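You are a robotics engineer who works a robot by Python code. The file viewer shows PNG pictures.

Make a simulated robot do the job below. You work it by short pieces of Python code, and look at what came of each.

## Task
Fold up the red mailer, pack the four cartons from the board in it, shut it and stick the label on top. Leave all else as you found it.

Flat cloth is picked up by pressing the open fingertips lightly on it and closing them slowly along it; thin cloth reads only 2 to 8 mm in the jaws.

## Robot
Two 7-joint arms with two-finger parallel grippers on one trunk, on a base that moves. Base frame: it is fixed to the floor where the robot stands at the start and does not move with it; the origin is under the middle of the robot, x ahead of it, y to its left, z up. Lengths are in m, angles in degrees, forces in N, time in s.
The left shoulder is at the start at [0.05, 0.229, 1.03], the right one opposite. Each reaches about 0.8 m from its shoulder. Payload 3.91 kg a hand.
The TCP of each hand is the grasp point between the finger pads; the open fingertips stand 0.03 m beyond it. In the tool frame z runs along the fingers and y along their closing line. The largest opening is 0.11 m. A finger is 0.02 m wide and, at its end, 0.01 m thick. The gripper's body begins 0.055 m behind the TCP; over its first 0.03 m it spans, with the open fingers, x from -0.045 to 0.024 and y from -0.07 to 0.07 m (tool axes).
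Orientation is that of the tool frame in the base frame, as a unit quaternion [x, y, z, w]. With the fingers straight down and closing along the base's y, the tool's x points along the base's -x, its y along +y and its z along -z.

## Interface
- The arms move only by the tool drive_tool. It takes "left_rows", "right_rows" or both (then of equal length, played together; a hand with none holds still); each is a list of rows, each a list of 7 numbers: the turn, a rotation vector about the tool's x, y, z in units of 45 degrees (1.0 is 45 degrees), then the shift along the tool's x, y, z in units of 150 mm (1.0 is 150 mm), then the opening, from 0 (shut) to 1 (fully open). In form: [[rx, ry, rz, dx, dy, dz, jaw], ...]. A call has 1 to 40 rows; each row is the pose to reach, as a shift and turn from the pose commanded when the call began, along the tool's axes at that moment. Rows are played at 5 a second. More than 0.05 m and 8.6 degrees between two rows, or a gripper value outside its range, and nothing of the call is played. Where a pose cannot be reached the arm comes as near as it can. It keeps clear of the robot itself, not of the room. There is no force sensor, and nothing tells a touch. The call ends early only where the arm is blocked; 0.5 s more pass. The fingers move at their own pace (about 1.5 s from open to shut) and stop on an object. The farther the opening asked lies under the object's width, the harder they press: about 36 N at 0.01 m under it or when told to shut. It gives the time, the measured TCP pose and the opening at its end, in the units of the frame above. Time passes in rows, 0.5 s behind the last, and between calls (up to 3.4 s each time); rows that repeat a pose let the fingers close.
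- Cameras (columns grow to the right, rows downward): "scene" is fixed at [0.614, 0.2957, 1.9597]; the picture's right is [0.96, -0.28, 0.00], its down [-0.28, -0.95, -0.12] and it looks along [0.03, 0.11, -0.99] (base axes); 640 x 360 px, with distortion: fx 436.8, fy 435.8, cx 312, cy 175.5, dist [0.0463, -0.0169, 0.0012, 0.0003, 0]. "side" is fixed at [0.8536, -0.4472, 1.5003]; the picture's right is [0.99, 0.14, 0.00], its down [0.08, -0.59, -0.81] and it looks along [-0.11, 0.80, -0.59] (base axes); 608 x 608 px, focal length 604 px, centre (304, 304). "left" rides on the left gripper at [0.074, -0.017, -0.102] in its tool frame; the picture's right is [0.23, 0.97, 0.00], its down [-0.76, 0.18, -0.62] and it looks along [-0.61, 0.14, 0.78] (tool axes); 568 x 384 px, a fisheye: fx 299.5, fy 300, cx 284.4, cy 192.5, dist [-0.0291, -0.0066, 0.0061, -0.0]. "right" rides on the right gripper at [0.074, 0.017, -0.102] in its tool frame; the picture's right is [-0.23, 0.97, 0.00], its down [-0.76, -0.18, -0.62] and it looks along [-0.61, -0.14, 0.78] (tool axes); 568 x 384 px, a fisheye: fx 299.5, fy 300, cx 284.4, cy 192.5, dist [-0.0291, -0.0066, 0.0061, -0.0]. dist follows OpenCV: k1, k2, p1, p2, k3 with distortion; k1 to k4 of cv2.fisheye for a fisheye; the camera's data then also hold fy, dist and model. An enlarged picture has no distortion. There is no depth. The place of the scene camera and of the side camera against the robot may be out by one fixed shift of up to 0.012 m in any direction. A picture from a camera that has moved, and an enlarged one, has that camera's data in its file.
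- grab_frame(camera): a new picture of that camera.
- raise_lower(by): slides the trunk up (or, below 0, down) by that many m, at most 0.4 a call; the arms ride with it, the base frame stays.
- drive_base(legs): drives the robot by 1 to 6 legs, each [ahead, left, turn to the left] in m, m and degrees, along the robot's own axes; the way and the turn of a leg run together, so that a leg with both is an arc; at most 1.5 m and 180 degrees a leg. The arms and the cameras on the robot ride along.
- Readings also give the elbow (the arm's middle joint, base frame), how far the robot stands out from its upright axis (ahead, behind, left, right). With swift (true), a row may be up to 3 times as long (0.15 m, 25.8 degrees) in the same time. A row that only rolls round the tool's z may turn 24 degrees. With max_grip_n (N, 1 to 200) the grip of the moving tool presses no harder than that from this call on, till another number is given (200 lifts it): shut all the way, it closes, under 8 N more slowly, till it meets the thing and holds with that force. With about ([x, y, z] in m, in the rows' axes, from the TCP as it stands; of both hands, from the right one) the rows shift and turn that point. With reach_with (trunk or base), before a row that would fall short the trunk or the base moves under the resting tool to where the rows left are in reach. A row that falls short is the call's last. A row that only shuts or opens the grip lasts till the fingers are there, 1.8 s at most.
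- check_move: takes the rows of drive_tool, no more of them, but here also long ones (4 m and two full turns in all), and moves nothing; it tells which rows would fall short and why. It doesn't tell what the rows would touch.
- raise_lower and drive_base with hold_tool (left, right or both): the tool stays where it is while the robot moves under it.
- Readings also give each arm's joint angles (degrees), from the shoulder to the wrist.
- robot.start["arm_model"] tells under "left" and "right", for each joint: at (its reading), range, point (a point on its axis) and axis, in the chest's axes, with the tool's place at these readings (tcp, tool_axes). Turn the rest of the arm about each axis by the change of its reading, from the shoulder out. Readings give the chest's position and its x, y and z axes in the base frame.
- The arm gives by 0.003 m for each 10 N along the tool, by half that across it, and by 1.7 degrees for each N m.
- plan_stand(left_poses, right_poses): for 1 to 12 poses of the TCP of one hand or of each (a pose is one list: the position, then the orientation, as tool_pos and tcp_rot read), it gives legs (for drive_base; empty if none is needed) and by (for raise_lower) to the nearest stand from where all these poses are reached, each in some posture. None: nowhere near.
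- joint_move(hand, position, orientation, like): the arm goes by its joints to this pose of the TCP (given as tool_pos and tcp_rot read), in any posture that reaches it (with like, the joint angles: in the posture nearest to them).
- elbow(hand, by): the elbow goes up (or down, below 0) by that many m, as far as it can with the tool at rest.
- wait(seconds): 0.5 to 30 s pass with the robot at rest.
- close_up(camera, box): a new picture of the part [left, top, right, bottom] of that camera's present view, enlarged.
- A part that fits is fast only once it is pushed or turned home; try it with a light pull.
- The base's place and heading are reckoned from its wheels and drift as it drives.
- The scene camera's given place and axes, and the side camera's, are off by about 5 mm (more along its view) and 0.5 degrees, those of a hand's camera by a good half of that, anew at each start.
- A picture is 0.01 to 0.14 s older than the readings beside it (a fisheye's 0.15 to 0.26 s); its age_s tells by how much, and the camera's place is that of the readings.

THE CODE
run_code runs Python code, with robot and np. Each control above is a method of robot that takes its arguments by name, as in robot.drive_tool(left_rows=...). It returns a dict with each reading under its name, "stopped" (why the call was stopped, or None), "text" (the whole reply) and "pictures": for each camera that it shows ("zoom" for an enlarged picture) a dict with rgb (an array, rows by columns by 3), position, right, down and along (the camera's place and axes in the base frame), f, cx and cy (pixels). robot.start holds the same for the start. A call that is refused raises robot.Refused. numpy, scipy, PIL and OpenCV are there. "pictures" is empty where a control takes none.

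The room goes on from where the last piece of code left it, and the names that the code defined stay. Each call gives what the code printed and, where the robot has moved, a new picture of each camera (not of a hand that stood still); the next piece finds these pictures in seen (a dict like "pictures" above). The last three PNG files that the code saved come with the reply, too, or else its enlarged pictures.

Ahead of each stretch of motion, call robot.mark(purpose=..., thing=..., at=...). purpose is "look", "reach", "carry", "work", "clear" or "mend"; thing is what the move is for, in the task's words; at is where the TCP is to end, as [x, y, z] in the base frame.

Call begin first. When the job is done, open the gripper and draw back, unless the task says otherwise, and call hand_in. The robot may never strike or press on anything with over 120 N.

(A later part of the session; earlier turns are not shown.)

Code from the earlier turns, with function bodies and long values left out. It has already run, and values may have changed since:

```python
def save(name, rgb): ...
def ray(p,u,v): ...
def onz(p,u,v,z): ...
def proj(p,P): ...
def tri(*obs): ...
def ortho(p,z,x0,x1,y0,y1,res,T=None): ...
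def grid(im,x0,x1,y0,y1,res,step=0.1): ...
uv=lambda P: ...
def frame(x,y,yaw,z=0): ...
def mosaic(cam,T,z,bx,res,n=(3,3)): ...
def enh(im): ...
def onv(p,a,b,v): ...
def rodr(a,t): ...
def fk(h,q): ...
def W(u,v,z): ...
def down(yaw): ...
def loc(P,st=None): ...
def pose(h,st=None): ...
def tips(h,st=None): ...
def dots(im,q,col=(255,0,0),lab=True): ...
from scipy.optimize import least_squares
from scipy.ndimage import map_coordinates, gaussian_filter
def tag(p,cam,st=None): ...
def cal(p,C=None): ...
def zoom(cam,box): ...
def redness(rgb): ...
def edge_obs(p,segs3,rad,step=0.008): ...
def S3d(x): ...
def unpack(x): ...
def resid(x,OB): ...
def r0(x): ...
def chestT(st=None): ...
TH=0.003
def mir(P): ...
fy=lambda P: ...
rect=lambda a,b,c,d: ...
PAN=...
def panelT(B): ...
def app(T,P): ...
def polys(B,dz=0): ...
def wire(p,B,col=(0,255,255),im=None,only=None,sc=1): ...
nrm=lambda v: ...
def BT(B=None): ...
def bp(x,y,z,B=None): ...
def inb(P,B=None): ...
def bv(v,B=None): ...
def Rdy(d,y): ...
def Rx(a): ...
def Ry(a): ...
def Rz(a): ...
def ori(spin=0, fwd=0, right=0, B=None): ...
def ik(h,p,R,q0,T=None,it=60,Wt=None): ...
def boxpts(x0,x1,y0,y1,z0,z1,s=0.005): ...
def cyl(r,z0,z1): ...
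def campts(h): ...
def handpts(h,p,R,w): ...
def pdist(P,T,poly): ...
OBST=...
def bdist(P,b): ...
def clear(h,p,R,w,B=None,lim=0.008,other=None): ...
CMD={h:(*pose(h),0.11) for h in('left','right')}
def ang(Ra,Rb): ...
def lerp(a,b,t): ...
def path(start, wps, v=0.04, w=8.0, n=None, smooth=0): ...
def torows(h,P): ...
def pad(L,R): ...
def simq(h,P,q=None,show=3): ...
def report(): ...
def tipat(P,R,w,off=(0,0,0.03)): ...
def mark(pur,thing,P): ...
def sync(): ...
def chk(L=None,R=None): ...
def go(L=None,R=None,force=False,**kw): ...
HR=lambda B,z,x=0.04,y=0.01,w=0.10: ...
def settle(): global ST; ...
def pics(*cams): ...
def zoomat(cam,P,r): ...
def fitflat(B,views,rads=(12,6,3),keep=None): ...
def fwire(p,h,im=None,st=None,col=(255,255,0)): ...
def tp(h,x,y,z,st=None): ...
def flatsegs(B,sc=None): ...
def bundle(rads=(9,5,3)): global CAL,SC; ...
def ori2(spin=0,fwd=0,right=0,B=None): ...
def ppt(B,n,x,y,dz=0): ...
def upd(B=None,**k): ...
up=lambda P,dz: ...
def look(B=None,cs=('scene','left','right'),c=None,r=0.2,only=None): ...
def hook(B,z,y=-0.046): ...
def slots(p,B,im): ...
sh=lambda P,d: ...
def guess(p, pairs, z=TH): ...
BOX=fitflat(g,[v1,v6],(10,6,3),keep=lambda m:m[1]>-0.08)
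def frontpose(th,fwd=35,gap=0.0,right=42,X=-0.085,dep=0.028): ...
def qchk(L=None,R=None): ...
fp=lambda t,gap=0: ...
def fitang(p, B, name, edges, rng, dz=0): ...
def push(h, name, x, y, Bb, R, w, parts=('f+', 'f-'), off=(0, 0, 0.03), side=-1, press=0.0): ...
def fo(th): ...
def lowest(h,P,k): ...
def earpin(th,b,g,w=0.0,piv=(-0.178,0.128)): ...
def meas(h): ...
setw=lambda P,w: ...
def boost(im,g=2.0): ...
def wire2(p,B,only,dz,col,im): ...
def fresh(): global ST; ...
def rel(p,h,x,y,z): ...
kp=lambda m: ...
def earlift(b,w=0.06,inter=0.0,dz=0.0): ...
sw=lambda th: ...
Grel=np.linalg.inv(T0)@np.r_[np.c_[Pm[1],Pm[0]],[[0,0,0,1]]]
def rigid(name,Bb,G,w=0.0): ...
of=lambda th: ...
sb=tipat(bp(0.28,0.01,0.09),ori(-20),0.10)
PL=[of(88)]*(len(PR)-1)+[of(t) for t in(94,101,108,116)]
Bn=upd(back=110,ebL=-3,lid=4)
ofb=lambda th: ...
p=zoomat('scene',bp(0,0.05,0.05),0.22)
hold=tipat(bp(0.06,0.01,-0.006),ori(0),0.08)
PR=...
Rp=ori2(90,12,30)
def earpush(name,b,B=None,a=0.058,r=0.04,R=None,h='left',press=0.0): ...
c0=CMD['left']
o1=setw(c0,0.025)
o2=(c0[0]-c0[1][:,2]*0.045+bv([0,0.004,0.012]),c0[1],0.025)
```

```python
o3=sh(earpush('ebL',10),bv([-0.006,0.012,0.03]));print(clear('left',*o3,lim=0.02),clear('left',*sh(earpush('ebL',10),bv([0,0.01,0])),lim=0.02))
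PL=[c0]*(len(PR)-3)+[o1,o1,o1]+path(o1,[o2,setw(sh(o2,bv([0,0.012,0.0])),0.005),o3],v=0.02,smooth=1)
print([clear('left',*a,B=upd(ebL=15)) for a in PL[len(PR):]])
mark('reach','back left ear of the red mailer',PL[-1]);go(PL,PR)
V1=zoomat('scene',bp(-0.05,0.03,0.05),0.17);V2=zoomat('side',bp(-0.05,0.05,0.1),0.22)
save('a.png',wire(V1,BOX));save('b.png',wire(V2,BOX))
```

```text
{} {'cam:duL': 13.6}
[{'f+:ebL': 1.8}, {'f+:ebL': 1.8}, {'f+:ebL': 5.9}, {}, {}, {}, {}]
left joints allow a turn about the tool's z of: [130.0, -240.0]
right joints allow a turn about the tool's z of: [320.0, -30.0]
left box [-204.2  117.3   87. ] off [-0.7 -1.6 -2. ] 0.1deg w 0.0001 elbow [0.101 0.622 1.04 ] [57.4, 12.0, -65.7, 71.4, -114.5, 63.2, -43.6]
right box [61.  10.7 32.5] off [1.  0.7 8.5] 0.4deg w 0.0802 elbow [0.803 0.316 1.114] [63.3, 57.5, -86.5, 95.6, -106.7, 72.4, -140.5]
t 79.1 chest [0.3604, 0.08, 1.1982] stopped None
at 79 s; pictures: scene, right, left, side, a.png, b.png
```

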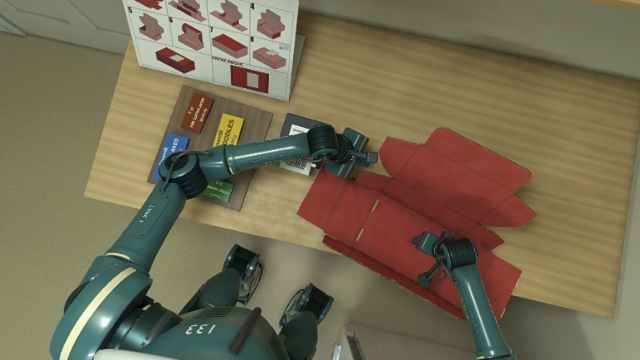

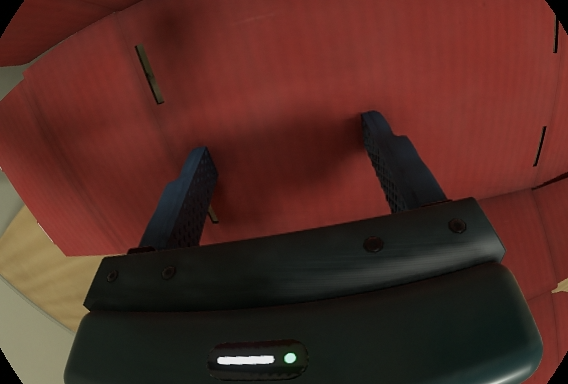

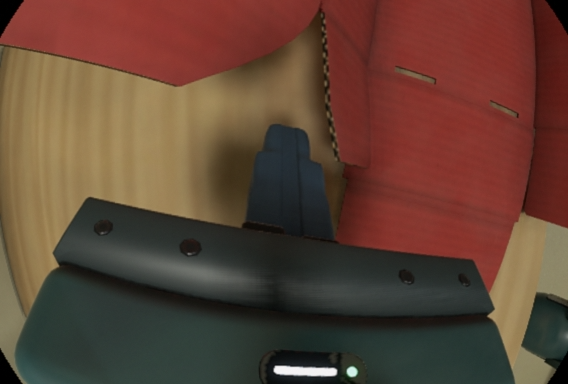

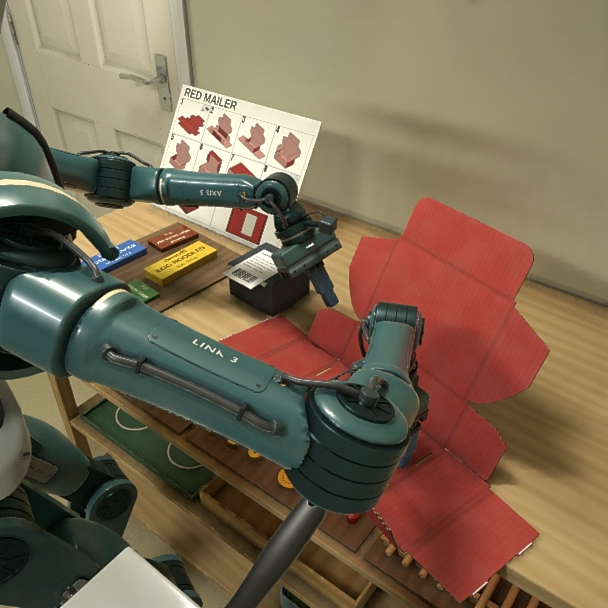

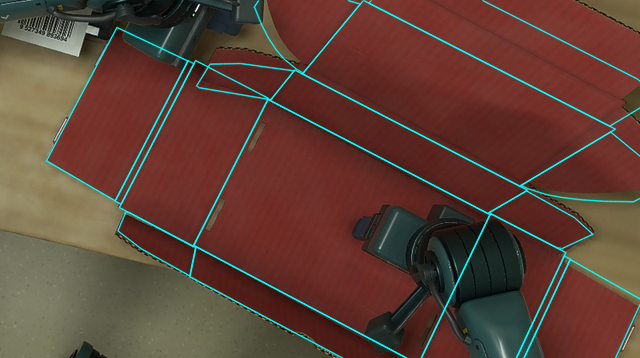

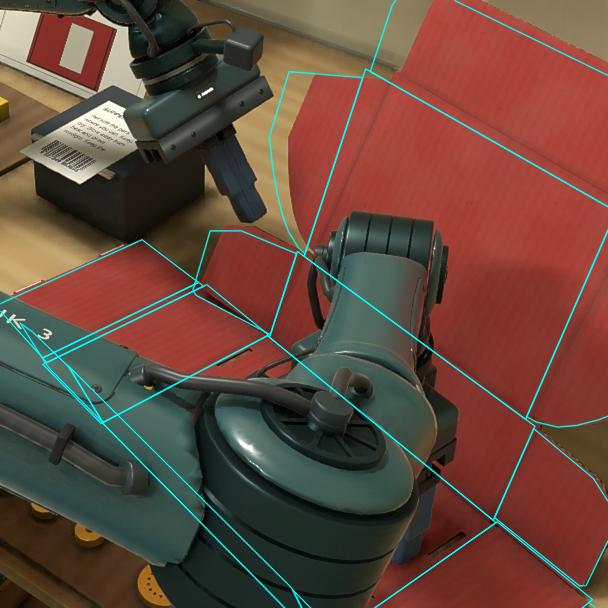

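```python
from scipy.ndimage import distance_transform_edt as edt, binary_dilation, binary_erosion
def is_crease(n,a,b):
    for m,(par,pt,ax,poly) in PAN.items():
        if par is None or (m!=n and par!=n): continue
        k=1 if ax[0] else 0
        if abs(a[k]-pt[k])<0.2 and abs(b[k]-pt[k])<0.2: return True
    return False
FREE=[(n,np.array(a)+(np.array(b)-a)*t) for n,v in PAN.items() for a,b in zip(v[3],v[3][1:]+v[3][:1]) if not is_crease(n,a,b) and n!='base' for t in (np.arange(max(1,int(np.hypot(a[0]-b[0],a[1]-b[1])/7)))+.5)/max(1,int(np.hypot(a[0]-b[0],a[1]-b[1])/7))]
FN=np.array([n for n,_ in FREE]);FXY=np.array([np.r_[q/1e3,0] for _,q in FREE])
def freepts(B,campos=None):
    Ts=panelT(B);P=np.zeros((len(FN),3))
    for n in PAN:
        k=FN==n
        if k.any():
            Q=FXY[k].copy()
            if campos is not None: Q[:,2]=TH/2*np.sign((campos-app(Ts[n],Q.mean(0)))@Ts[n][:3,2])*0.7
            P[k]=app(Ts[n],Q)
    return P,Ts
def visible(P,Ts,o):
    vis=np.ones(len(P),bool)
    for n in PAN:
        Ti=np.linalg.inv(Ts[n]);a=app(Ti,o);Q=app(Ti,P);t=a[2]/(a[2]-Q[:,2]+1e-12);X=a+(Q-a)*t[:,None]
        poly=np.array(PAN[n][3])/1e3;e=np.roll(poly,-1,0)-poly;d=X[:,None,:2]-poly;cr=e[:,0]*d[...,1]-e[:,1]*d[...,0];ins=(cr>=0).all(1)|(cr<=0).all(1)
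        vis&=~(ins&(t>0)&(t<1)&(np.abs(Q[:,2])>0.002)&(FN!=n))
    return vis
def prep(p):
    if 'dt' in p: return
    r=redness(p['rgb']);thr=0.5*(np.percentile(r[r>0.3],60) if (r>0.3).any() else .5)+0.06;m=r>thr
    rob=binary_dilation(binary_erosion(r<0.02,iterations=2),iterations=7)
    b=m^binary_erosion(m,border_value=1);p['dt']=gaussian_filter(edt(~(b&~rob)),0.8);p['rob']=rob
def fitbox(B,views,names,sc=(8,4,2),prior=None,panels=None):
    B=dict(B);[prep(p) for p in views];qs=[cal(p) for p in views];x0=np.array([B.get(n,0) for n in names],float);x=x0.copy()
    st=np.array([0.002 if n in('u','v','z') else (0.5 if n in('yaw','rx','ry') else 2) for n in names])
    for s_ in sc:
        Bc=upd(B,**dict(zip(names,x)));sel=[]
        for p,q in zip(views,qs):
            P,Ts=freepts(Bc,q['position']);u=proj(q,P);H,Wd=p['dt'].shape
            k=visible(P,Ts,q['position'])&(u>3).all(1)&(u[:,0]<Wd-4)&(u[:,1]<H-4)&((P-q['position'])@q['along']>0.02)
            if panels: k&=np.isin(FN,panels)
            k[k]&=~p['rob'][u[k,1].astype(int),u[k,0].astype(int)];sel.append(k)
        def f(y):
            Bc=upd(B,**dict(zip(names,x+y*st)));r=[]
            for p,q,k in zip(views,qs,sel):
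                u=proj(q,freepts(Bc,q['position'])[0][k]);r.append(map_coordinates(p['dt'],[u[:,1],u[:,0]],order=1,mode='nearest'))
            return np.concatenate(r+[(x+y*st-x0)/st*0.15])
        s=least_squares(f,np.zeros(len(x)),loss='cauchy',f_scale=s_,diff_step=None,x_scale=1.0,max_nfev=30,jac=lambda y:np.stack([(f(y+e*.15)-f(y-e*.15))/.3 for e in np.eye(len(y))],1));x=x+s.x*st
    B.update({n:float(a) for n,a in zip(names,x)});print({n:round(B[n],4 if n in 'uvz' else 1) for n in names},len(s.fun),'med',np.median(s.fun).round(2));return B
BOX=fitbox(upd(back=68,ebL=12,lid=-3,yaw=-16),[V1,V2],['u','v','yaw','front','back','lid','ebL','tuck','duL','efL'])
save('a.png',wire(V1,BOX));save('b.png',wire(V2,BOX))
```

```text
{'u': 0.64, 'v': 0.5868, 'yaw': -16.3, 'front': 71.6, 'back': 63.8, 'lid': 0.2, 'ebL': 13.9, 'tuck': 0.3, 'duL': -0.2, 'efL': -4.4} 369 med 0.88
at 79 s; pictures: a.png, b.png
```

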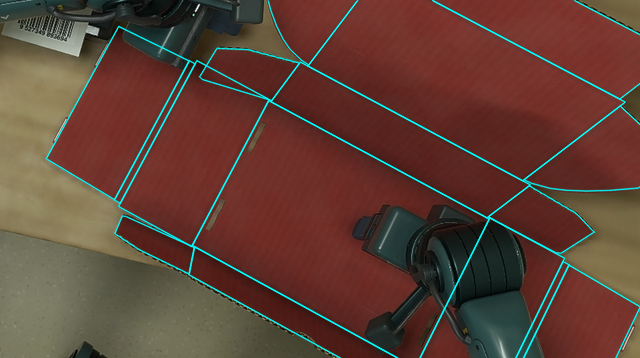

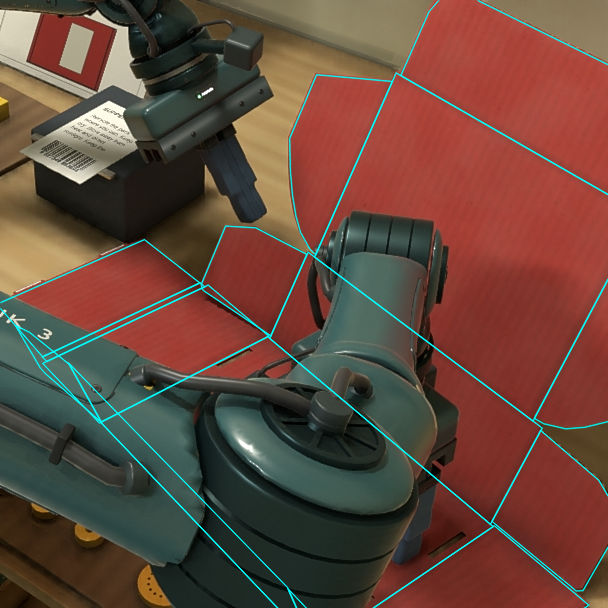

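```python
BOX['efL']=0
def wallang(b,base,amp=9): return base+amp*np.cos(np.radians(b))*min(1,max(0,(b-10)/40))
EB=lambda b:earpush('ebL',b,B=upd(back=wallang(b,64)),a=0.053,r=0.038)
Rf=ori2(90,5,30)
EF=lambda b:earpush('efL',b,B=upd(front=wallang(b,71)),a=0.053,r=0.036,R=Rf)
bs=(12,26,42,58,74,90,105,120,133,143,149)
for b in bs[::2]:
    print(b,np.round(inb(EB(b)[0]),3),{k:v for k,v in clear('left',*EB(b),B=upd(ebL=b),lim=0.012,other=hold).items() if 'ebL' not in k},np.round(inb(EF(b)[0]),3),{k:v for k,v in clear('left',*EF(b),B=upd(efL=b,ebL=73),lim=0.012,other=hold).items() if 'efL' not in k})
P1=path(CMD['left'],[sh(EB(12),bv([0,0.006,0]))],v=0.02)+[EB(b) for b in bs]
f0=sh(EF(0),bv([0,-0.008,0]))
P2=[EB(b) for b in(135,112,88)]+path(EB(88),[sh(EB(66),bv([-0.012,-0.012,0.015])),sh(f0,bv([0,0.04,0.075])),sh(f0,bv([-0.004,-0.018,0.06])),f0],smooth=1,v=0.035)
print([clear('left',*a,B=upd(ebL=70)) for a in P2[3:]])
P3=[EF(b) for b in (2,)+bs]
simq('left',P1+P2+P3);print(chk(P1+P2+P3))
```

```text
12 [-0.194  0.114  0.051] {} [-0.192 -0.105  0.058] {}
42 [-0.188  0.07   0.07 ] {} [-0.185 -0.069  0.068] {}
74 [-0.162  0.048  0.081] {} [-0.162 -0.049  0.075] {}
105 [-0.132  0.046  0.086] {} [-0.133 -0.046  0.081] {}
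133 [-0.107  0.057  0.083] {} [-0.109 -0.056  0.08 ] {}
149 [-0.094  0.068  0.078] {} [-0.096 -0.066  0.077] {}
[{'f+:ebL': 3.9, 'f-:ebL': 3.9}, {}, {}, {}, {}, {}, {}, {}]
left 0 [  57   10  -66   68 -115   61  -45] err 0mm 0 elbow [0.11 0.61 1.04]
left 3 [  54   12  -68   74 -118   61  -40] err 0mm 0 elbow [0.1  0.61 1.02]
left 6 [  53   11  -70   84 -124   64  -29] err 0mm 0 elbow [0.1  0.61 1.02]
left 9 [  55    3  -71   77 -125   64  -28] err 0mm 0 elbow [0.15 0.6  1.03]
left 12 [  57   -2  -71   67 -124   62  -31] err 0mm 0 elbow [0.18 0.59 1.03]
left 15 [  54    9  -70   83 -125   65  -27] err 0mm 0 elbow [0.12 0.6  1.02]
left 18 [  51   19  -70  105 -124   73  -17] err 0mm 0 elbow [0.06 0.6  1.02]
left 21 [  46   21  -73  123 -130   78   -3] err 0mm 0 elbow [0.04 0.59 1.  ]
left 24 [  42   22  -77  114 -134   69   -9] err 0mm 0 elbow [0.03 0.57 0.98]
left 27 [  46   20  -74  107 -127   69  -15] err 0mm 0 elbow [0.05 0.59 1.  ]
left 30 [  49   12  -73   98 -126   70  -16] err 0mm 0 elbow [0.09 0.59 1.  ]
left 33 [  50    6  -75   94 -128   70  -13] err 0mm 0 elbow [0.13 0.59 1.  ]
left 35 [  49    4  -76   94 -130   70  -11] err 0mm 0 elbow [0.14 0.58 1.  ]
True
at 79 s; pictures: scene, side
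```

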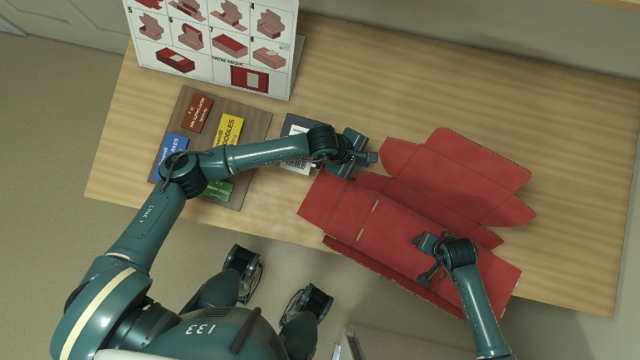

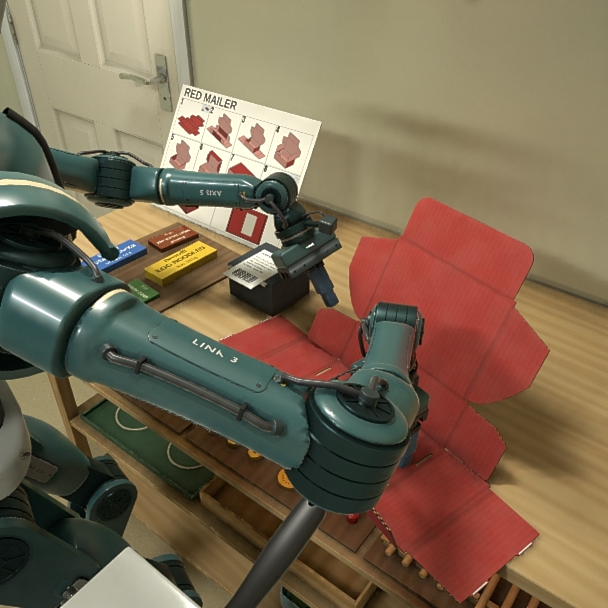

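```python
mark('work','back left ear of the red mailer',P1[-1]);go(P1)
p=zoomat('left',bp(-0.09,0.06,0.05),0.08);save('a.png',wire(p,upd(back=57,ebL=143),im=boost(p['rgb'],1.4),only=['ebL','back']))
mark('reach','front left ear of the red mailer',P2[-1]);go(P2)
V1=zoomat('scene',bp(-0.05,0.03,0.05),0.17);V2=zoomat('side',bp(-0.05,0.05,0.1),0.22)
Bt=fitbox(upd(ebL=72),[V1,V2],['back','lid','ebL'])
save('b.png',wire(V1,Bt));save('c.png',wire(V2,Bt))
```

```text
left joints allow a turn about the tool's z of: [150.0, -200.0]
left box [-95.5  68.3  78.5] off [-1.2  0.3  0.6] 0.2deg w 0.0001 elbow [0.174 0.598 1.034] [56.7, -1.8, -71.2, 67.5, -123.8, 61.1, -30.9]
right box [60.8 14.1 32.5] off [1.  0.7 8.5] 0.4deg w 0.0802 elbow [0.803 0.316 1.114] [63.3, 57.5, -86.5, 95.6, -106.7, 72.4, -140.5]
t 82.9 chest [0.3603, 0.08, 1.1982] stopped None
left joints allow a turn about the tool's z of: [250.0, -150.0]
left box [-190.1 -128.5   52.1] off [-1.9 -1.4 -1.2] 0.2deg w 0.0001 elbow [0.031 0.568 0.978] [40.6, 22.8, -77.8, 115.9, -135.8, 69.4, -7.6]
right box [60.8 14.1 32.5] off [1.  0.7 8.5] 0.4deg w 0.0802 elbow [0.803 0.316 1.114] [63.4, 57.6, -86.5, 95.7, -106.7, 72.5, -140.5]
t 86.2 chest [0.3616, 0.0797, 1.1983] stopped None
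{'back': 54.9, 'lid': 0.1, 'ebL': 74.9} 352 med 1.04
at 86 s; pictures: scene, left, side, a.png, b.png, c.png
```

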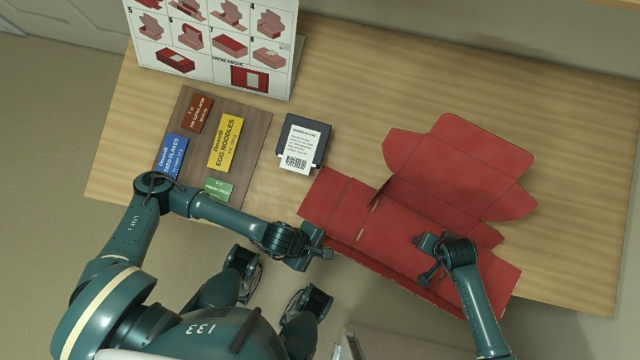

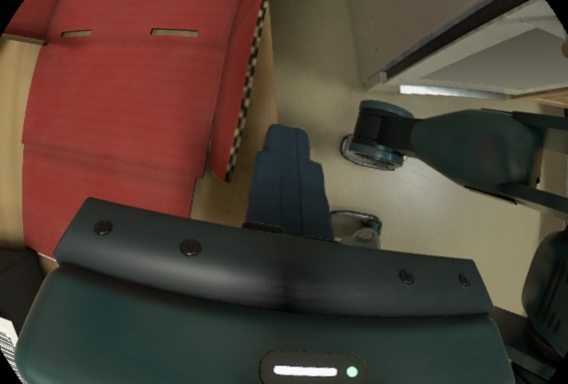

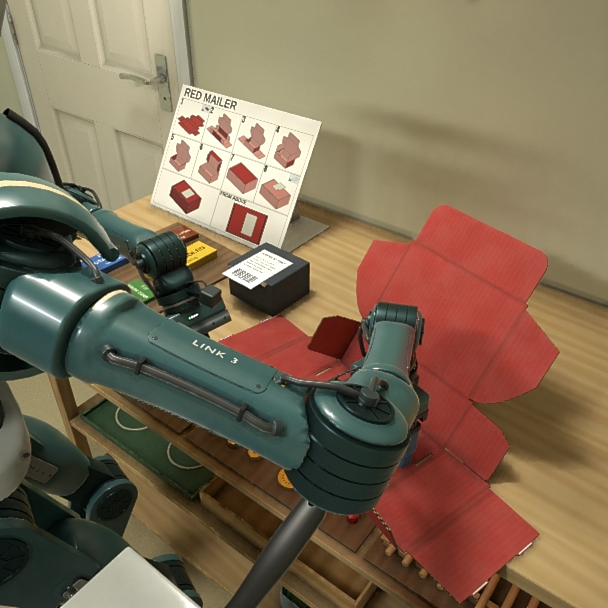

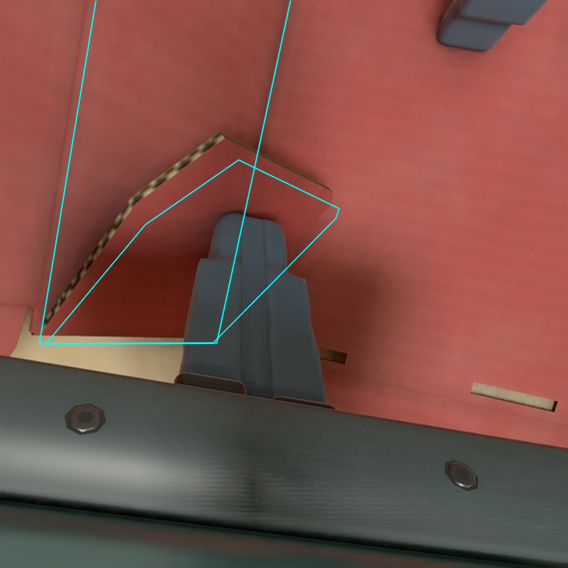

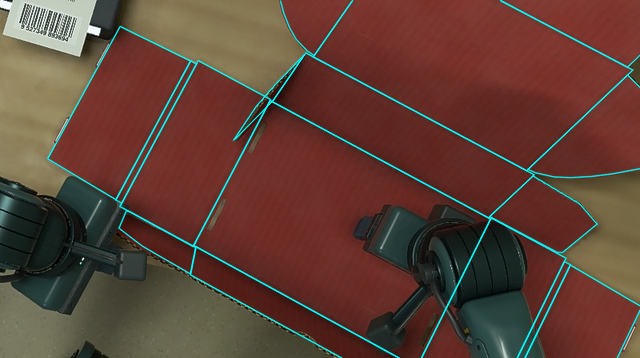

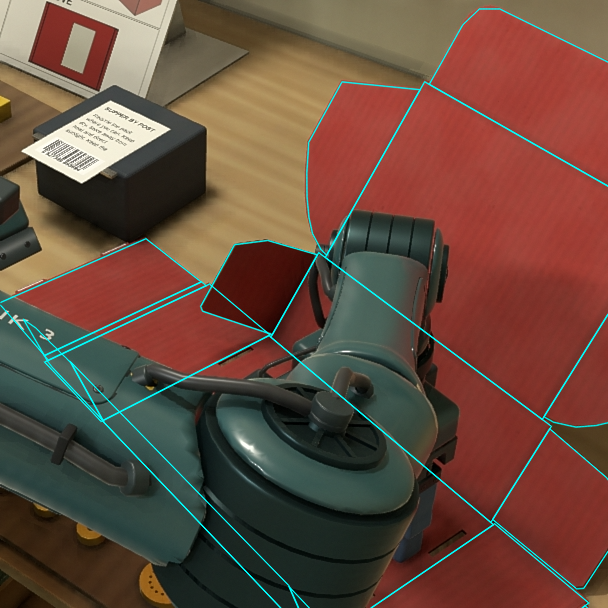

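```python
BOX.update(ebL=75,back=55)
EF=lambda b:earpush('efL',b,B=upd(front=wallang(b,71,6)),a=0.053,r=0.034,R=Rf)
P3=[EF(b) for b in (2,14,28,44,60,76,92,107,121,133,143,149)]
Rv=ori2(90,0,10)
def vpress(yb,yf,z,X=-0.136): # outer edges of the two fingertips at yb and yf
    return tipat(bp(X,(yb+yf)/2,z),Rv,yb-yf-0.02)
hov=vpress(0.0726,-0.0477,0.112)
P4=[EF(b) for b in(135,112,88)]+path(EF(88),[sh(EF(68),bv([-0.01,0.01,0.02])),setw(sh(hov,bv([-0.022,-0.03,0.005])),0.02),hov],smooth=1,v=0.025)
print([clear('left',*a,B=upd(efL=72)) for a in P4[3:]])
mark('work','front left ear of the red mailer',P3[-1]);go(P3)
mark('reach','left ears of the red mailer',P4[-1]);go(P4)
V1=zoomat('scene',bp(-0.05,0.03,0.05),0.17);V2=zoomat('side',bp(-0.05,0.05,0.1),0.22);V3=zoom('right',[300,0,568,260]);V4=zoom('left',[60,0,520,260])
BOX=fitbox(upd(efL=73,front=69),[V1,V2],['front','back','lid','ebL','efL'])
save('a.png',wire(V1,BOX));save('b.png',wire(V4,BOX,im=boost(V4['rgb'],1.4)));save('c.png',wire(V3,BOX,im=boost(V3['rgb'],1.4)))
```

```text
[{'f+:efL': 3.2, 'f-:efL': 0.2}, {'f+:efL': 7.5, 'f-:efL': 6.9}, {}, {}, {}, {}, {}, {}, {}]
left joints allow a turn about the tool's z of: [270.0, -120.0]
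left box [-98.7 -64.4  74.3] off [-2.5 -1.5  0.3] 0.3deg w 0.0001 elbow [0.133 0.587 0.997] [49.3, 4.6, -76.2, 93.6, -129.5, 69.3, -11.4]
right box [60.8 14.1 32.5] off [0.9 0.8 8.5] 0.4deg w 0.0802 elbow [0.803 0.316 1.114] [63.4, 57.6, -86.4, 95.7, -106.7, 72.5, -140.5]
t 89.8 chest [0.3616, 0.0798, 1.1983] stopped None
left joints allow a turn about the tool's z of: [150.0, -210.0]
left box [-142.1   11.8  140.8] off [-0.9 -0.6 -0.7] 0.5deg w 0.1002 elbow [0.181 0.622 1.081] [66.5, -1.5, -72.5, 76.6, -114.0, 91.3, -18.2]
right box [60.8 14.1 32.5] off [0.9 0.8 8.5] 0.4deg w 0.0802 elbow [0.803 0.316 1.114] [63.3, 57.5, -86.5, 95.7, -106.7, 72.5, -140.4]
t 92.6 chest [0.3602, 0.0792, 1.1987] stopped None
{'front': 65.8, 'back': 54.6, 'lid': 0.4, 'ebL': 74.9, 'efL': 74.7} 306 med 0.95
at 93 s; pictures: scene, left, side, a.png, b.png, c.png
```

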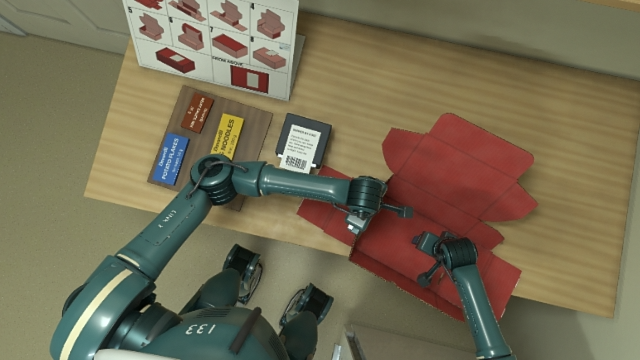

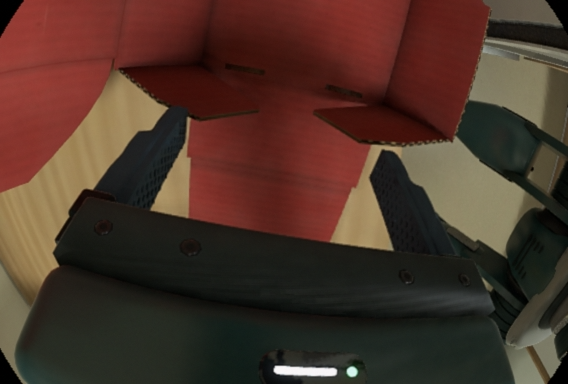

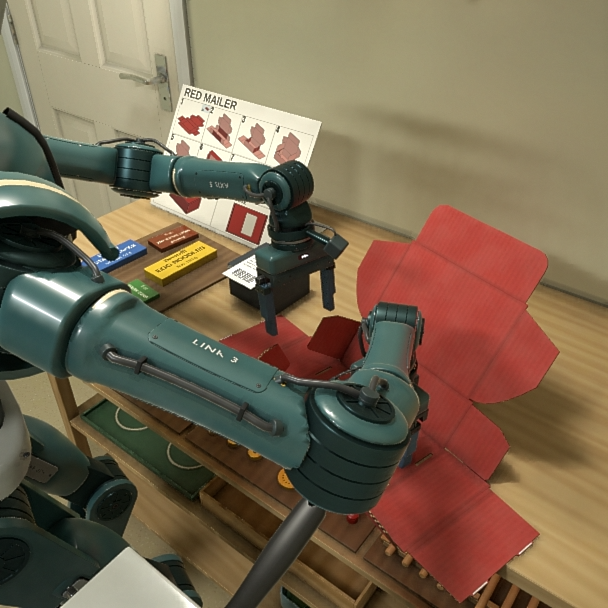

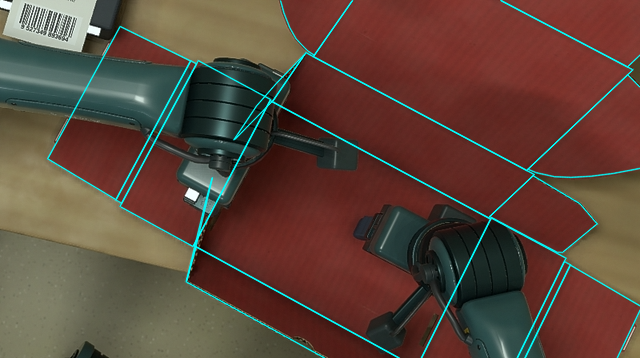

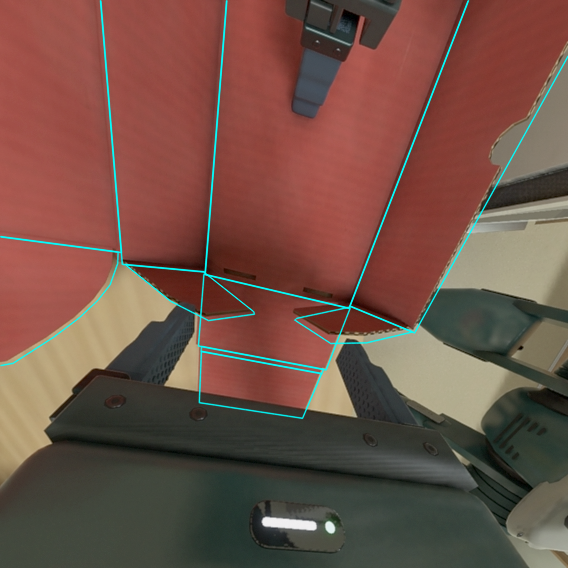

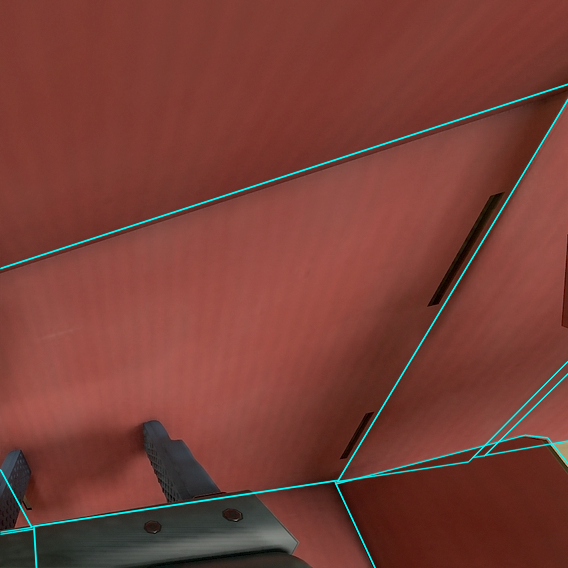

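```python
BOX=fitbox(upd(efL=78),[V4],['front','ebL','efL'],panels=['front','ebL','efL'])
al=0.063;yy=0.1568-(0.1202+al-0.171)*(12.5/26.2)
def vp(tb,dz):
    Bb=upd(back=tb,front=max(BOX['front'],tb))
    b=inb(ppt(Bb,'ebL',-0.1202-al,yy));f=inb(ppt(Bb,'efL',-0.1202-al,-yy))
    return vpress(b[1],max(f[1],b[1]-0.13),b[2]+dz,X=(b[0]+f[0])/2-0.001)
for t in(55,66,80,90): P=vp(t,0);print(t,inb(P[0]),P[2],clear('left',*P,B=upd(back=t,front=max(66,t)),other=CMD['right']))
PL=[vp(55,0.008),vp(55,0.002),vp(55,-0.002)]+[vp(t,-0.003) for t in(58,62,66,70,74,78,82,86,90)]+[vp(91,-0.005)]*2
mark('work','left ears of the red mailer',PL[-1]);go(PL)
V1=zoomat('scene',bp(-0.02,0.03,0.05),0.17);V2=zoomat('side',bp(-0.05,0.05,0.1),0.22);V4=zoom('left',[100,0,480,260])
Bt=fitbox(upd(front=88,back=88),[V1,V2],['front','back','lid'],panels=['front','back','lid','efR','ebR','duL','duR','tuck'])
save('a.png',wire(V1,Bt));save('b.png',wire(V4,Bt,im=boost(V4['rgb'],1.4)));save('c.png',boost(zoomat('side',bp(-0.13,0,0.06),0.09)['rgb'],1.3))
```

```text
{'front': 70.8, 'ebL': -0.8, 'efL': 97.6} 71 med 3.11
55 [-0.1537  0.057   0.0875] 0.11 {'f-:ebL': -1.4}
66 [-0.1537  0.0455  0.0942] 0.11 {'f-:ebL': -1.4, 'f-:duL': 3.9}
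80 [-0.1537  0.0312  0.0993] 0.10644488093115391 {'f-:ebL': -1.5, 'f-:duL': -1.3}
90 [-0.1537  0.0316  0.1005] 0.0813787774187912 {'f-:ebL': -1.2, 'f-:duL': 0.1, 'body:duL': 0.1}
Traceback (most recent call last):
  File "code73", line 10, in <module>
    mark('work','left ears of the red mailer',PL[-1]);go(PL)
                                                      ~~^^^^
  File "code28", line 15, in go
    _go(L,R,**kw)
    ~~~^^^^^^^^^^
  File "code26", line 110, in go
    r=robot.drive_tool(**k);ST=r
Refused: row 1 steps farther than a row can; nothing moved
at 93 s; pictures: scene, side
```

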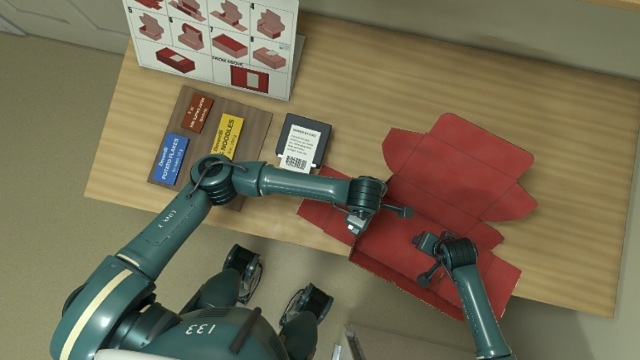

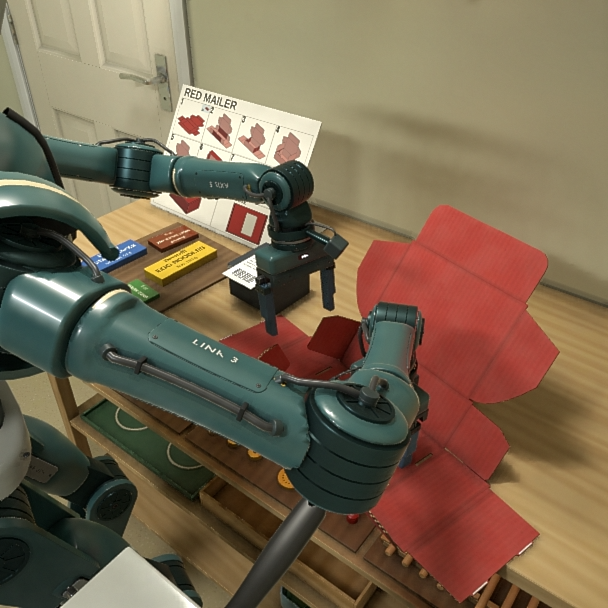

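```python
BOX.update(front=66.5,ebL=76,efL=78)
for t in(55,66,80,90): P=vp(t,0);print(t,inb(P[0]),round(P[2],4),clear('left',*P,B=upd(back=t,front=max(66.5,t)),other=CMD['right']))
print(inb(CMD['left'][0]))
V4=zoom('left',[100,0,480,220]);save('b.png',wire(V4,BOX,im=boost(V4['rgb'],1.4)))
```

```text
55 [-0.1406  0.0093  0.123 ] 0.104 {'f+:efL': 4.0, 'f-:ebL': -1.4}
66 [-0.1406  0.0006  0.1194] 0.0866 {'f+:efL': 0.4, 'f-:ebL': -0.1}
80 [-0.1406  0.0002  0.1101] 0.0462 {'f+:efL': 0.3, 'f-:ebL': 0.4}
90 [-0.1406  0.0002  0.1005] 0.0202 {'f+:efL': 0.3, 'f-:ebL': 0.3}
[-0.1412  0.0124  0.1415]
at 93 s; pictures: b.png
```

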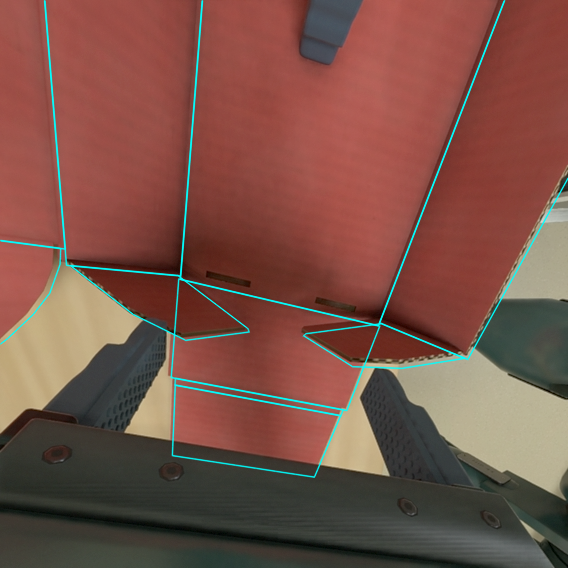

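```python
fx=lambda P:setw(sh(P,bv([0.002,0,0])),max(P[2],0.024))
PL=[fx(P) for P in [vp(55,0.008),vp(55,0.003),vp(55,-0.001)]+[vp(t,-0.003) for t in(58,62,66,70,74,78,82,86,90)]+[vp(90,-0.006)]*2]
mark('work','left ears of the red mailer',PL[-1]);go(PL)
V1=zoomat('scene',bp(-0.02,0.03,0.05),0.17);V2=zoomat('side',bp(-0.05,0.05,0.1),0.22);V4=zoom('left',[100,0,480,240])
Bt=fitbox(upd(front=88,back=88),[V1,V2],['front','back','lid'],panels=['front','back','lid','efR','ebR','duL','duR','tuck'])
save('a.png',wire(V1,Bt));save('b.png',wire(V4,Bt,im=boost(V4['rgb'],1.4)));save('c.png',boost(zoomat('side',bp(-0.13,0,0.06),0.09)['rgb'],1.3))
```

```text
left joints allow a turn about the tool's z of: [160.0, -210.0]
left box [-138.4    0.5  101.4] off [0.2 0.3 6.9] 0.2deg w 0.0221 elbow [0.177 0.613 1.061] [62.9, -1.2, -75.7, 77.0, -117.0, 87.2, -17.2]
right box [60.8 14.1 32.5] off [0.9 0.8 8.5] 0.4deg w 0.0802 elbow [0.802 0.32  1.119] [63.2, 57.5, -86.5, 95.5, -106.7, 72.3, -140.6]
t 95.4 chest [0.3612, 0.0789, 1.1987] stopped None
{'front': 87.5, 'back': 87.0, 'lid': -0.5} 279 med 0.95
at 95 s; pictures: scene, left, side, a.png, b.png, c.png
```

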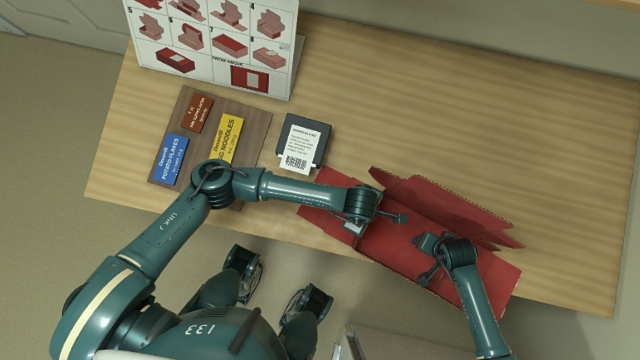

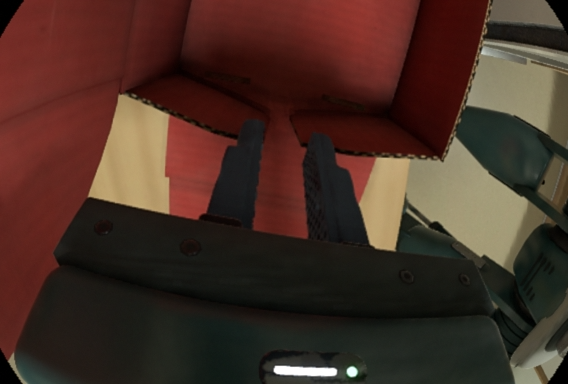

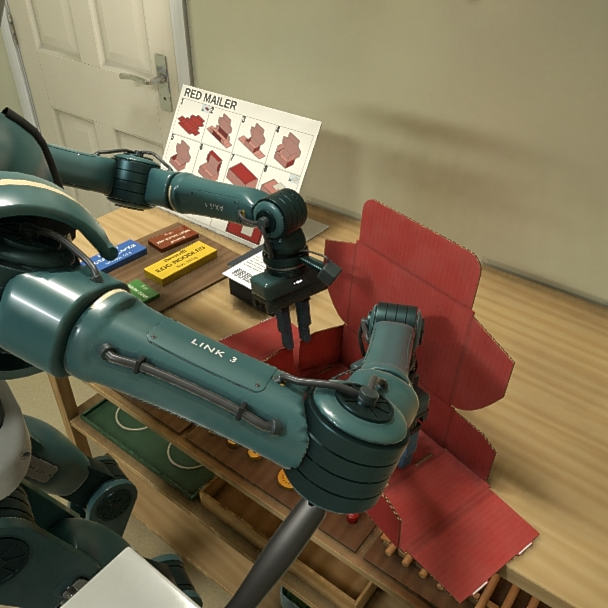

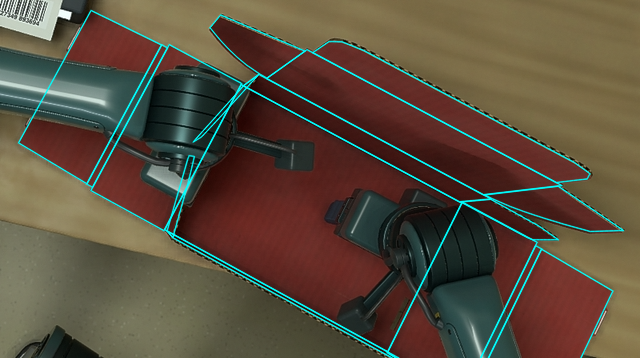

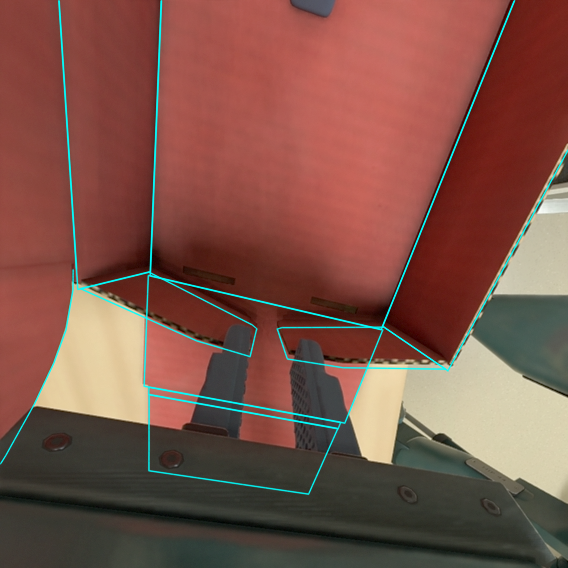

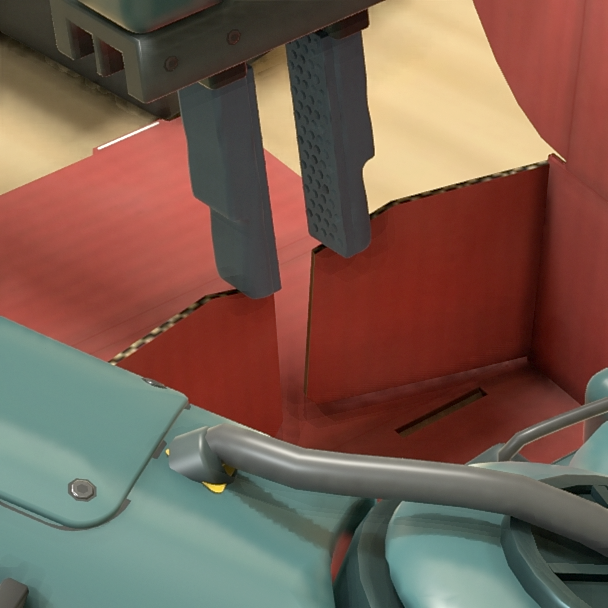

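```python
BOX.update(front=88,back=88,lid=0)
p=zoomat('side',bp(-0.132,0.03,0.005),0.04);save('a.png',boost(p['rgb'],1.8))
p=zoomat('side',bp(0.17,0.08,0.02),0.06);save('b.png',wire2(p,BOX,['ebR','outR'],TH/2,(0,255,0),boost(p['rgb'],1.5)))
p=zoomat('right',bp(-0.132,0.02,0.01),0.05);save('c.png',boost(p['rgb'],2.0))
```

```text
at 95 s; pictures: a.png, b.png, c.png
```

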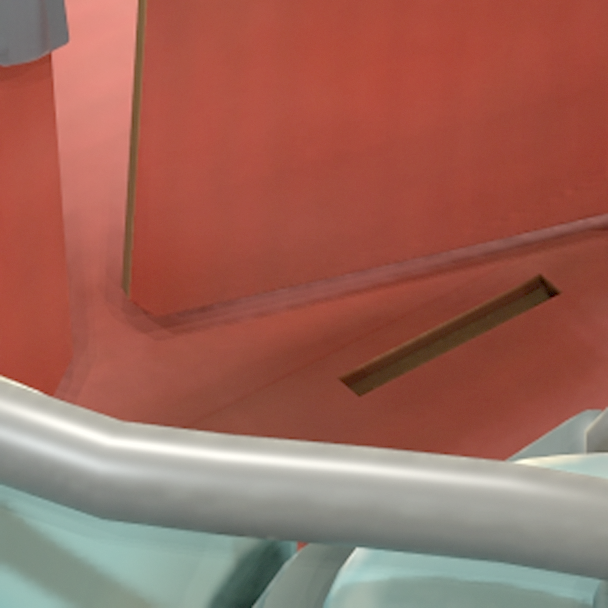

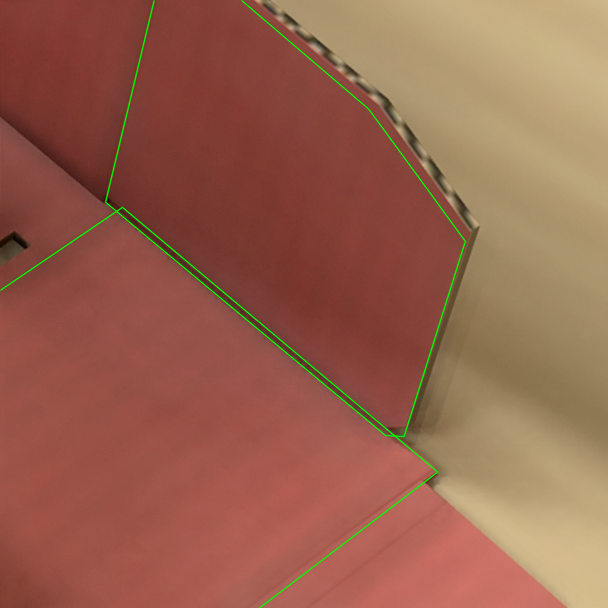

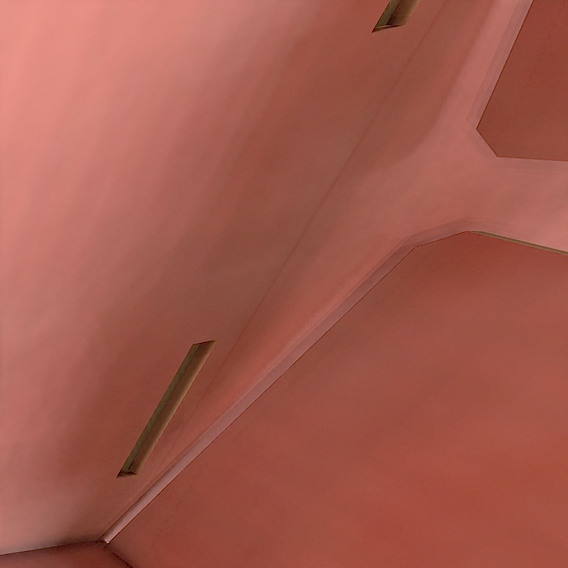

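```python
OBST['pan']=(.735,.79,.1,.362,.94,.99)
HL=meas('left')
def RB(b): return ori2(-20,np.interp(b,[0,90,140],[32,22,15]),np.interp(b,[0,90,140],[-22,-15,-10]))
def RF(b): return ori2(-20,np.interp(b,[0,90,140],[-22,0,5]),np.interp(b,[0,90,140],[-22,-15,-10]))
ER=lambda b:earpush('ebR',b,a=0.055,r=0.042,R=RB(b),h='right')
EFR=lambda b:earpush('efR',b,a=0.055,r=0.042,R=RF(b),h='right')
for b in(0,20,45,70,95,120,142):
    print(b,np.round(inb(ER(b)[0]),3),{k:v for k,v in clear('right',*ER(b),B=upd(ebR=b),lim=0.015,other=HL).items() if 'ebR' not in k},np.round(inb(EFR(b)[0]),3),{k:v for k,v in clear('right',*EFR(b),B=upd(efR=b,ebR=90),lim=0.04,other=HL).items() if 'pan' in k or (v<15 and 'efR' not in k)})
r0=sh(ER(0),bv([0.002,0.007,0]));r1=(r0[0]-r0[1][:,2]*0.05+bv([0.01,0,0.008]),r0[1],0.0)
c0=CMD['right'];m=lerp(c0,r1,0.5);m=(bp(0.14,0.0,0.10),m[1],0.03)
PR=path(c0,[setw(up(c0,0.03),0.07),m,r1,r0],smooth=1,v=0.03)
print([clear('right',*a,lim=0.008,other=HL) for a in PR])
ALL=PR+[ER(b) for b in(20,45,70,95,142)]+[EFR(b) for b in(0,45,95,142)];simq('right',ALL,show=2);print(chk(R=ALL))
```

```text
0 [0.186 0.1   0.066] {'body:duR': -1.2} [ 0.186 -0.102  0.068] {'cam:pan': 36.4}
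20 [0.191 0.075 0.068] {'body:duR': 7.2} [ 0.191 -0.079  0.07 ] {}
45 [0.183 0.046 0.07 ] {} [ 0.181 -0.051  0.072] {}
70 [0.163 0.025 0.071] {} [ 0.158 -0.033  0.074] {}
95 [0.136 0.017 0.072] {} [ 0.137 -0.027  0.074] {}
120 [0.11  0.02  0.073] {} [ 0.112 -0.029  0.075] {}
142 [0.091 0.03  0.074] {} [ 0.091 -0.04   0.074] {}
[{}, {}, {}, {}, {}, {}, {}, {'body:duR': 5.3}, {'body:duR': -0.4}, {'f+:ebR': 6.8, 'f-:ebR': 5.7, 'body:duR': -1.0}]
right 0 [  64   59  -86   98 -105   74 -140] err 0mm 0 elbow [0.8  0.31 1.13]
right 2 [  63   72  -82  103 -100   64 -145] err 0mm 0 elbow [0.82 0.25 1.15]
right 4 [  61   80  -79   99  -88   52 -157] err 0mm 0 elbow [0.82 0.21 1.17]
right 6 [  59   78  -77   87  -74   46 -171] err 0mm 0 elbow [0.82 0.21 1.16]
right 8 [  26   62  -28   77  -90   56 -172] err 4mm 2 elbow [0.8  0.23 1.07]
right 9 [  30   60  -35   74  -90   52 -172] err 4mm 2 elbow [0.8  0.24 1.07]
right 10 [  25   66  -34   80  -87   52 -172] err 0mm 0 elbow [0.8  0.22 1.08]
right 12 [  19   74  -36   96  -94   49 -154] err 0mm 0 elbow [0.81 0.19 1.11]
right 14 [  31   63  -42  102 -112   70 -133] err 0mm 0 elbow [0.8  0.24 1.08]
right 16 [  30   70  -40   86  -86   88 -151] err 0mm 0 elbow [0.81 0.21 1.11]
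right 18 [  27   71  -42  110 -105   74 -129] err 0mm 0 elbow [0.81 0.21 1.1 ]
right hand would fall short: row 9, 10 (row 9: joint 7 at its end (1 is at the shoulder); short by 0.024 m and 2.0 degrees; another posture of the arm reaches the last pose; with reach_with the robot looks for a place from which the rows are in reach)
False
at 95 s; pictures: scene, side
```

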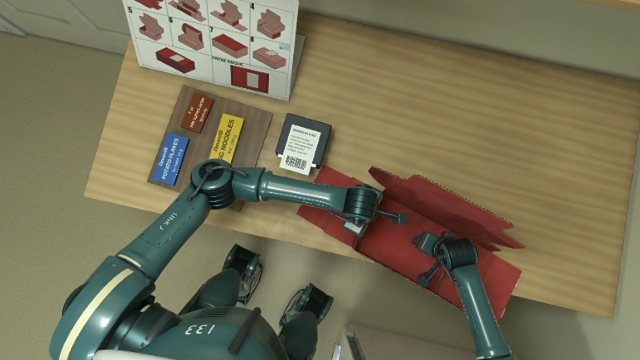

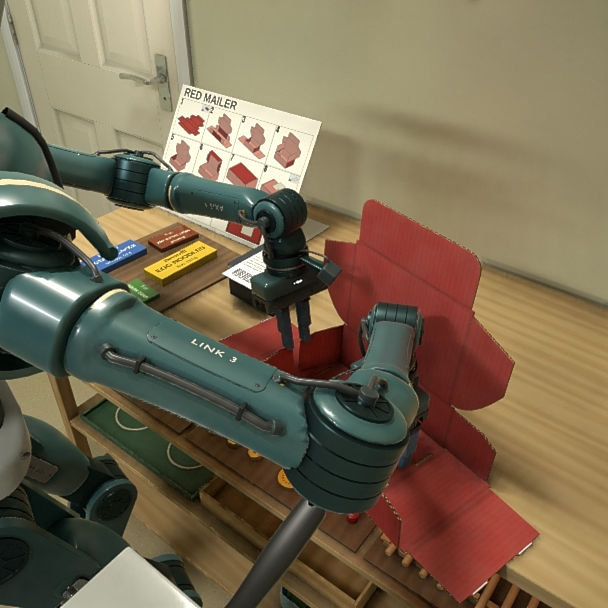

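```python
def RB(b): return ori2(-85,np.interp(b,[0,90,140],[30,22,18]),np.interp(b,[0,90,140],[-35,-22,-15]))
def RF(b): return ori2(np.interp(b,[0,140],[-95,-120]),np.interp(b,[0,90,140],[-18,0,8]),np.interp(b,[0,90,140],[-25,-18,-15]))
ER=lambda b:earpush('ebR',b,a=0.057,r=0.044,R=RB(b),h='right')
EFR=lambda b:earpush('efR',b,a=0.055,r=0.042,R=RF(b),h='right')
for b in(0,20,45,70,95,120,142):
    print(b,np.round(inb(ER(b)[0]),3),{k:v for k,v in clear('right',*ER(b),B=upd(ebR=b),lim=0.015,other=HL).items() if 'ebR' not in k},np.round(inb(EFR(b)[0]),3),{k:v for k,v in clear('right',*EFR(b),B=upd(efR=b,ebR=90),lim=0.04,other=HL).items() if 'pan' in k or k=='hands' or (v<15 and 'efR' not in k)})
r0=sh(ER(0),bv([0.002,0.008,0]));r1=(r0[0]-r0[1][:,2]*0.045+bv([0.012,0.004,0.008]),r0[1],0.0)
c0=CMD['right'];m=lerp(c0,r1,0.55);m=(bp(0.16,0.0,0.10),m[1],0.01)
PR=path(c0,[setw(up(c0,0.03),0.07),m,r1,r0],smooth=1,v=0.03)
print([clear('right',*a,lim=0.008,other=HL) for a in PR])
ALL=PR+[ER(b) for b in(20,45,70,95,142)]+[EFR(b) for b in(0,45,95,142)];simq('right',ALL,show=2);print(chk(R=ALL))
```

```text
0 [0.194 0.103 0.066] {} [ 0.188 -0.103  0.068] {'body:pan': 32.3}
20 [0.199 0.076 0.068] {} [ 0.192 -0.079  0.07 ] {}
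45 [0.187 0.044 0.07 ] {} [ 0.181 -0.051  0.072] {}
70 [0.165 0.023 0.072] {} [ 0.16  -0.033  0.073] {}
95 [0.138 0.015 0.073] {} [ 0.139 -0.027  0.074] {}
120 [0.113 0.017 0.074] {} [ 0.114 -0.03   0.074] {}
142 [0.092 0.028 0.075] {'body:duR': 14.7} [ 0.094 -0.041  0.074] {}
[{}, {}, {}, {}, {}, {}, {}, {}, {}, {}, {}, {}, {'f-:ebR': 6.7}]
right 0 [  64   59  -85   97 -104   74 -140] err 0mm 0 elbow [0.8  0.31 1.12]
right 2 [  63   67  -81   96  -93   70 -139] err 0mm 0 elbow [0.82 0.27 1.14]
right 4 [  61   73  -78   93  -82   65 -138] err 0mm 0 elbow [0.82 0.24 1.15]
right 6 [  59   76  -76   85  -69   62 -139] err 0mm 0 elbow [0.82 0.22 1.15]
right 8 [  57   74  -74   74  -58   61 -139] err 0mm 0 elbow [0.82 0.23 1.15]
right 10 [  57   67  -72   58  -49   62 -137] err 0mm 0 elbow [0.82 0.26 1.13]
right 12 [  54   61  -72   53  -47   57 -137] err 0mm 0 elbow [0.8  0.29 1.11]
right 14 [  52   76  -77   80  -55   45 -121] err 0mm 0 elbow [0.82 0.22 1.15]
right 16 [ 57  79 -82  97 -80  41 -91] err 0mm 0 elbow [0.82 0.21 1.16]
right 18 [ 59  80 -86  87 -66  80 -82] err 0mm 0 elbow [0.82 0.2  1.16]
right 20 [ 63  77 -84  96 -80  64 -54] err 0mm 0 elbow [0.82 0.22 1.16]
right 21 [ 62  79 -86 110 -94  55 -32] err 0mm 0 elbow [0.82 0.21 1.16]
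True
at 95 s; pictures: scene, side
```

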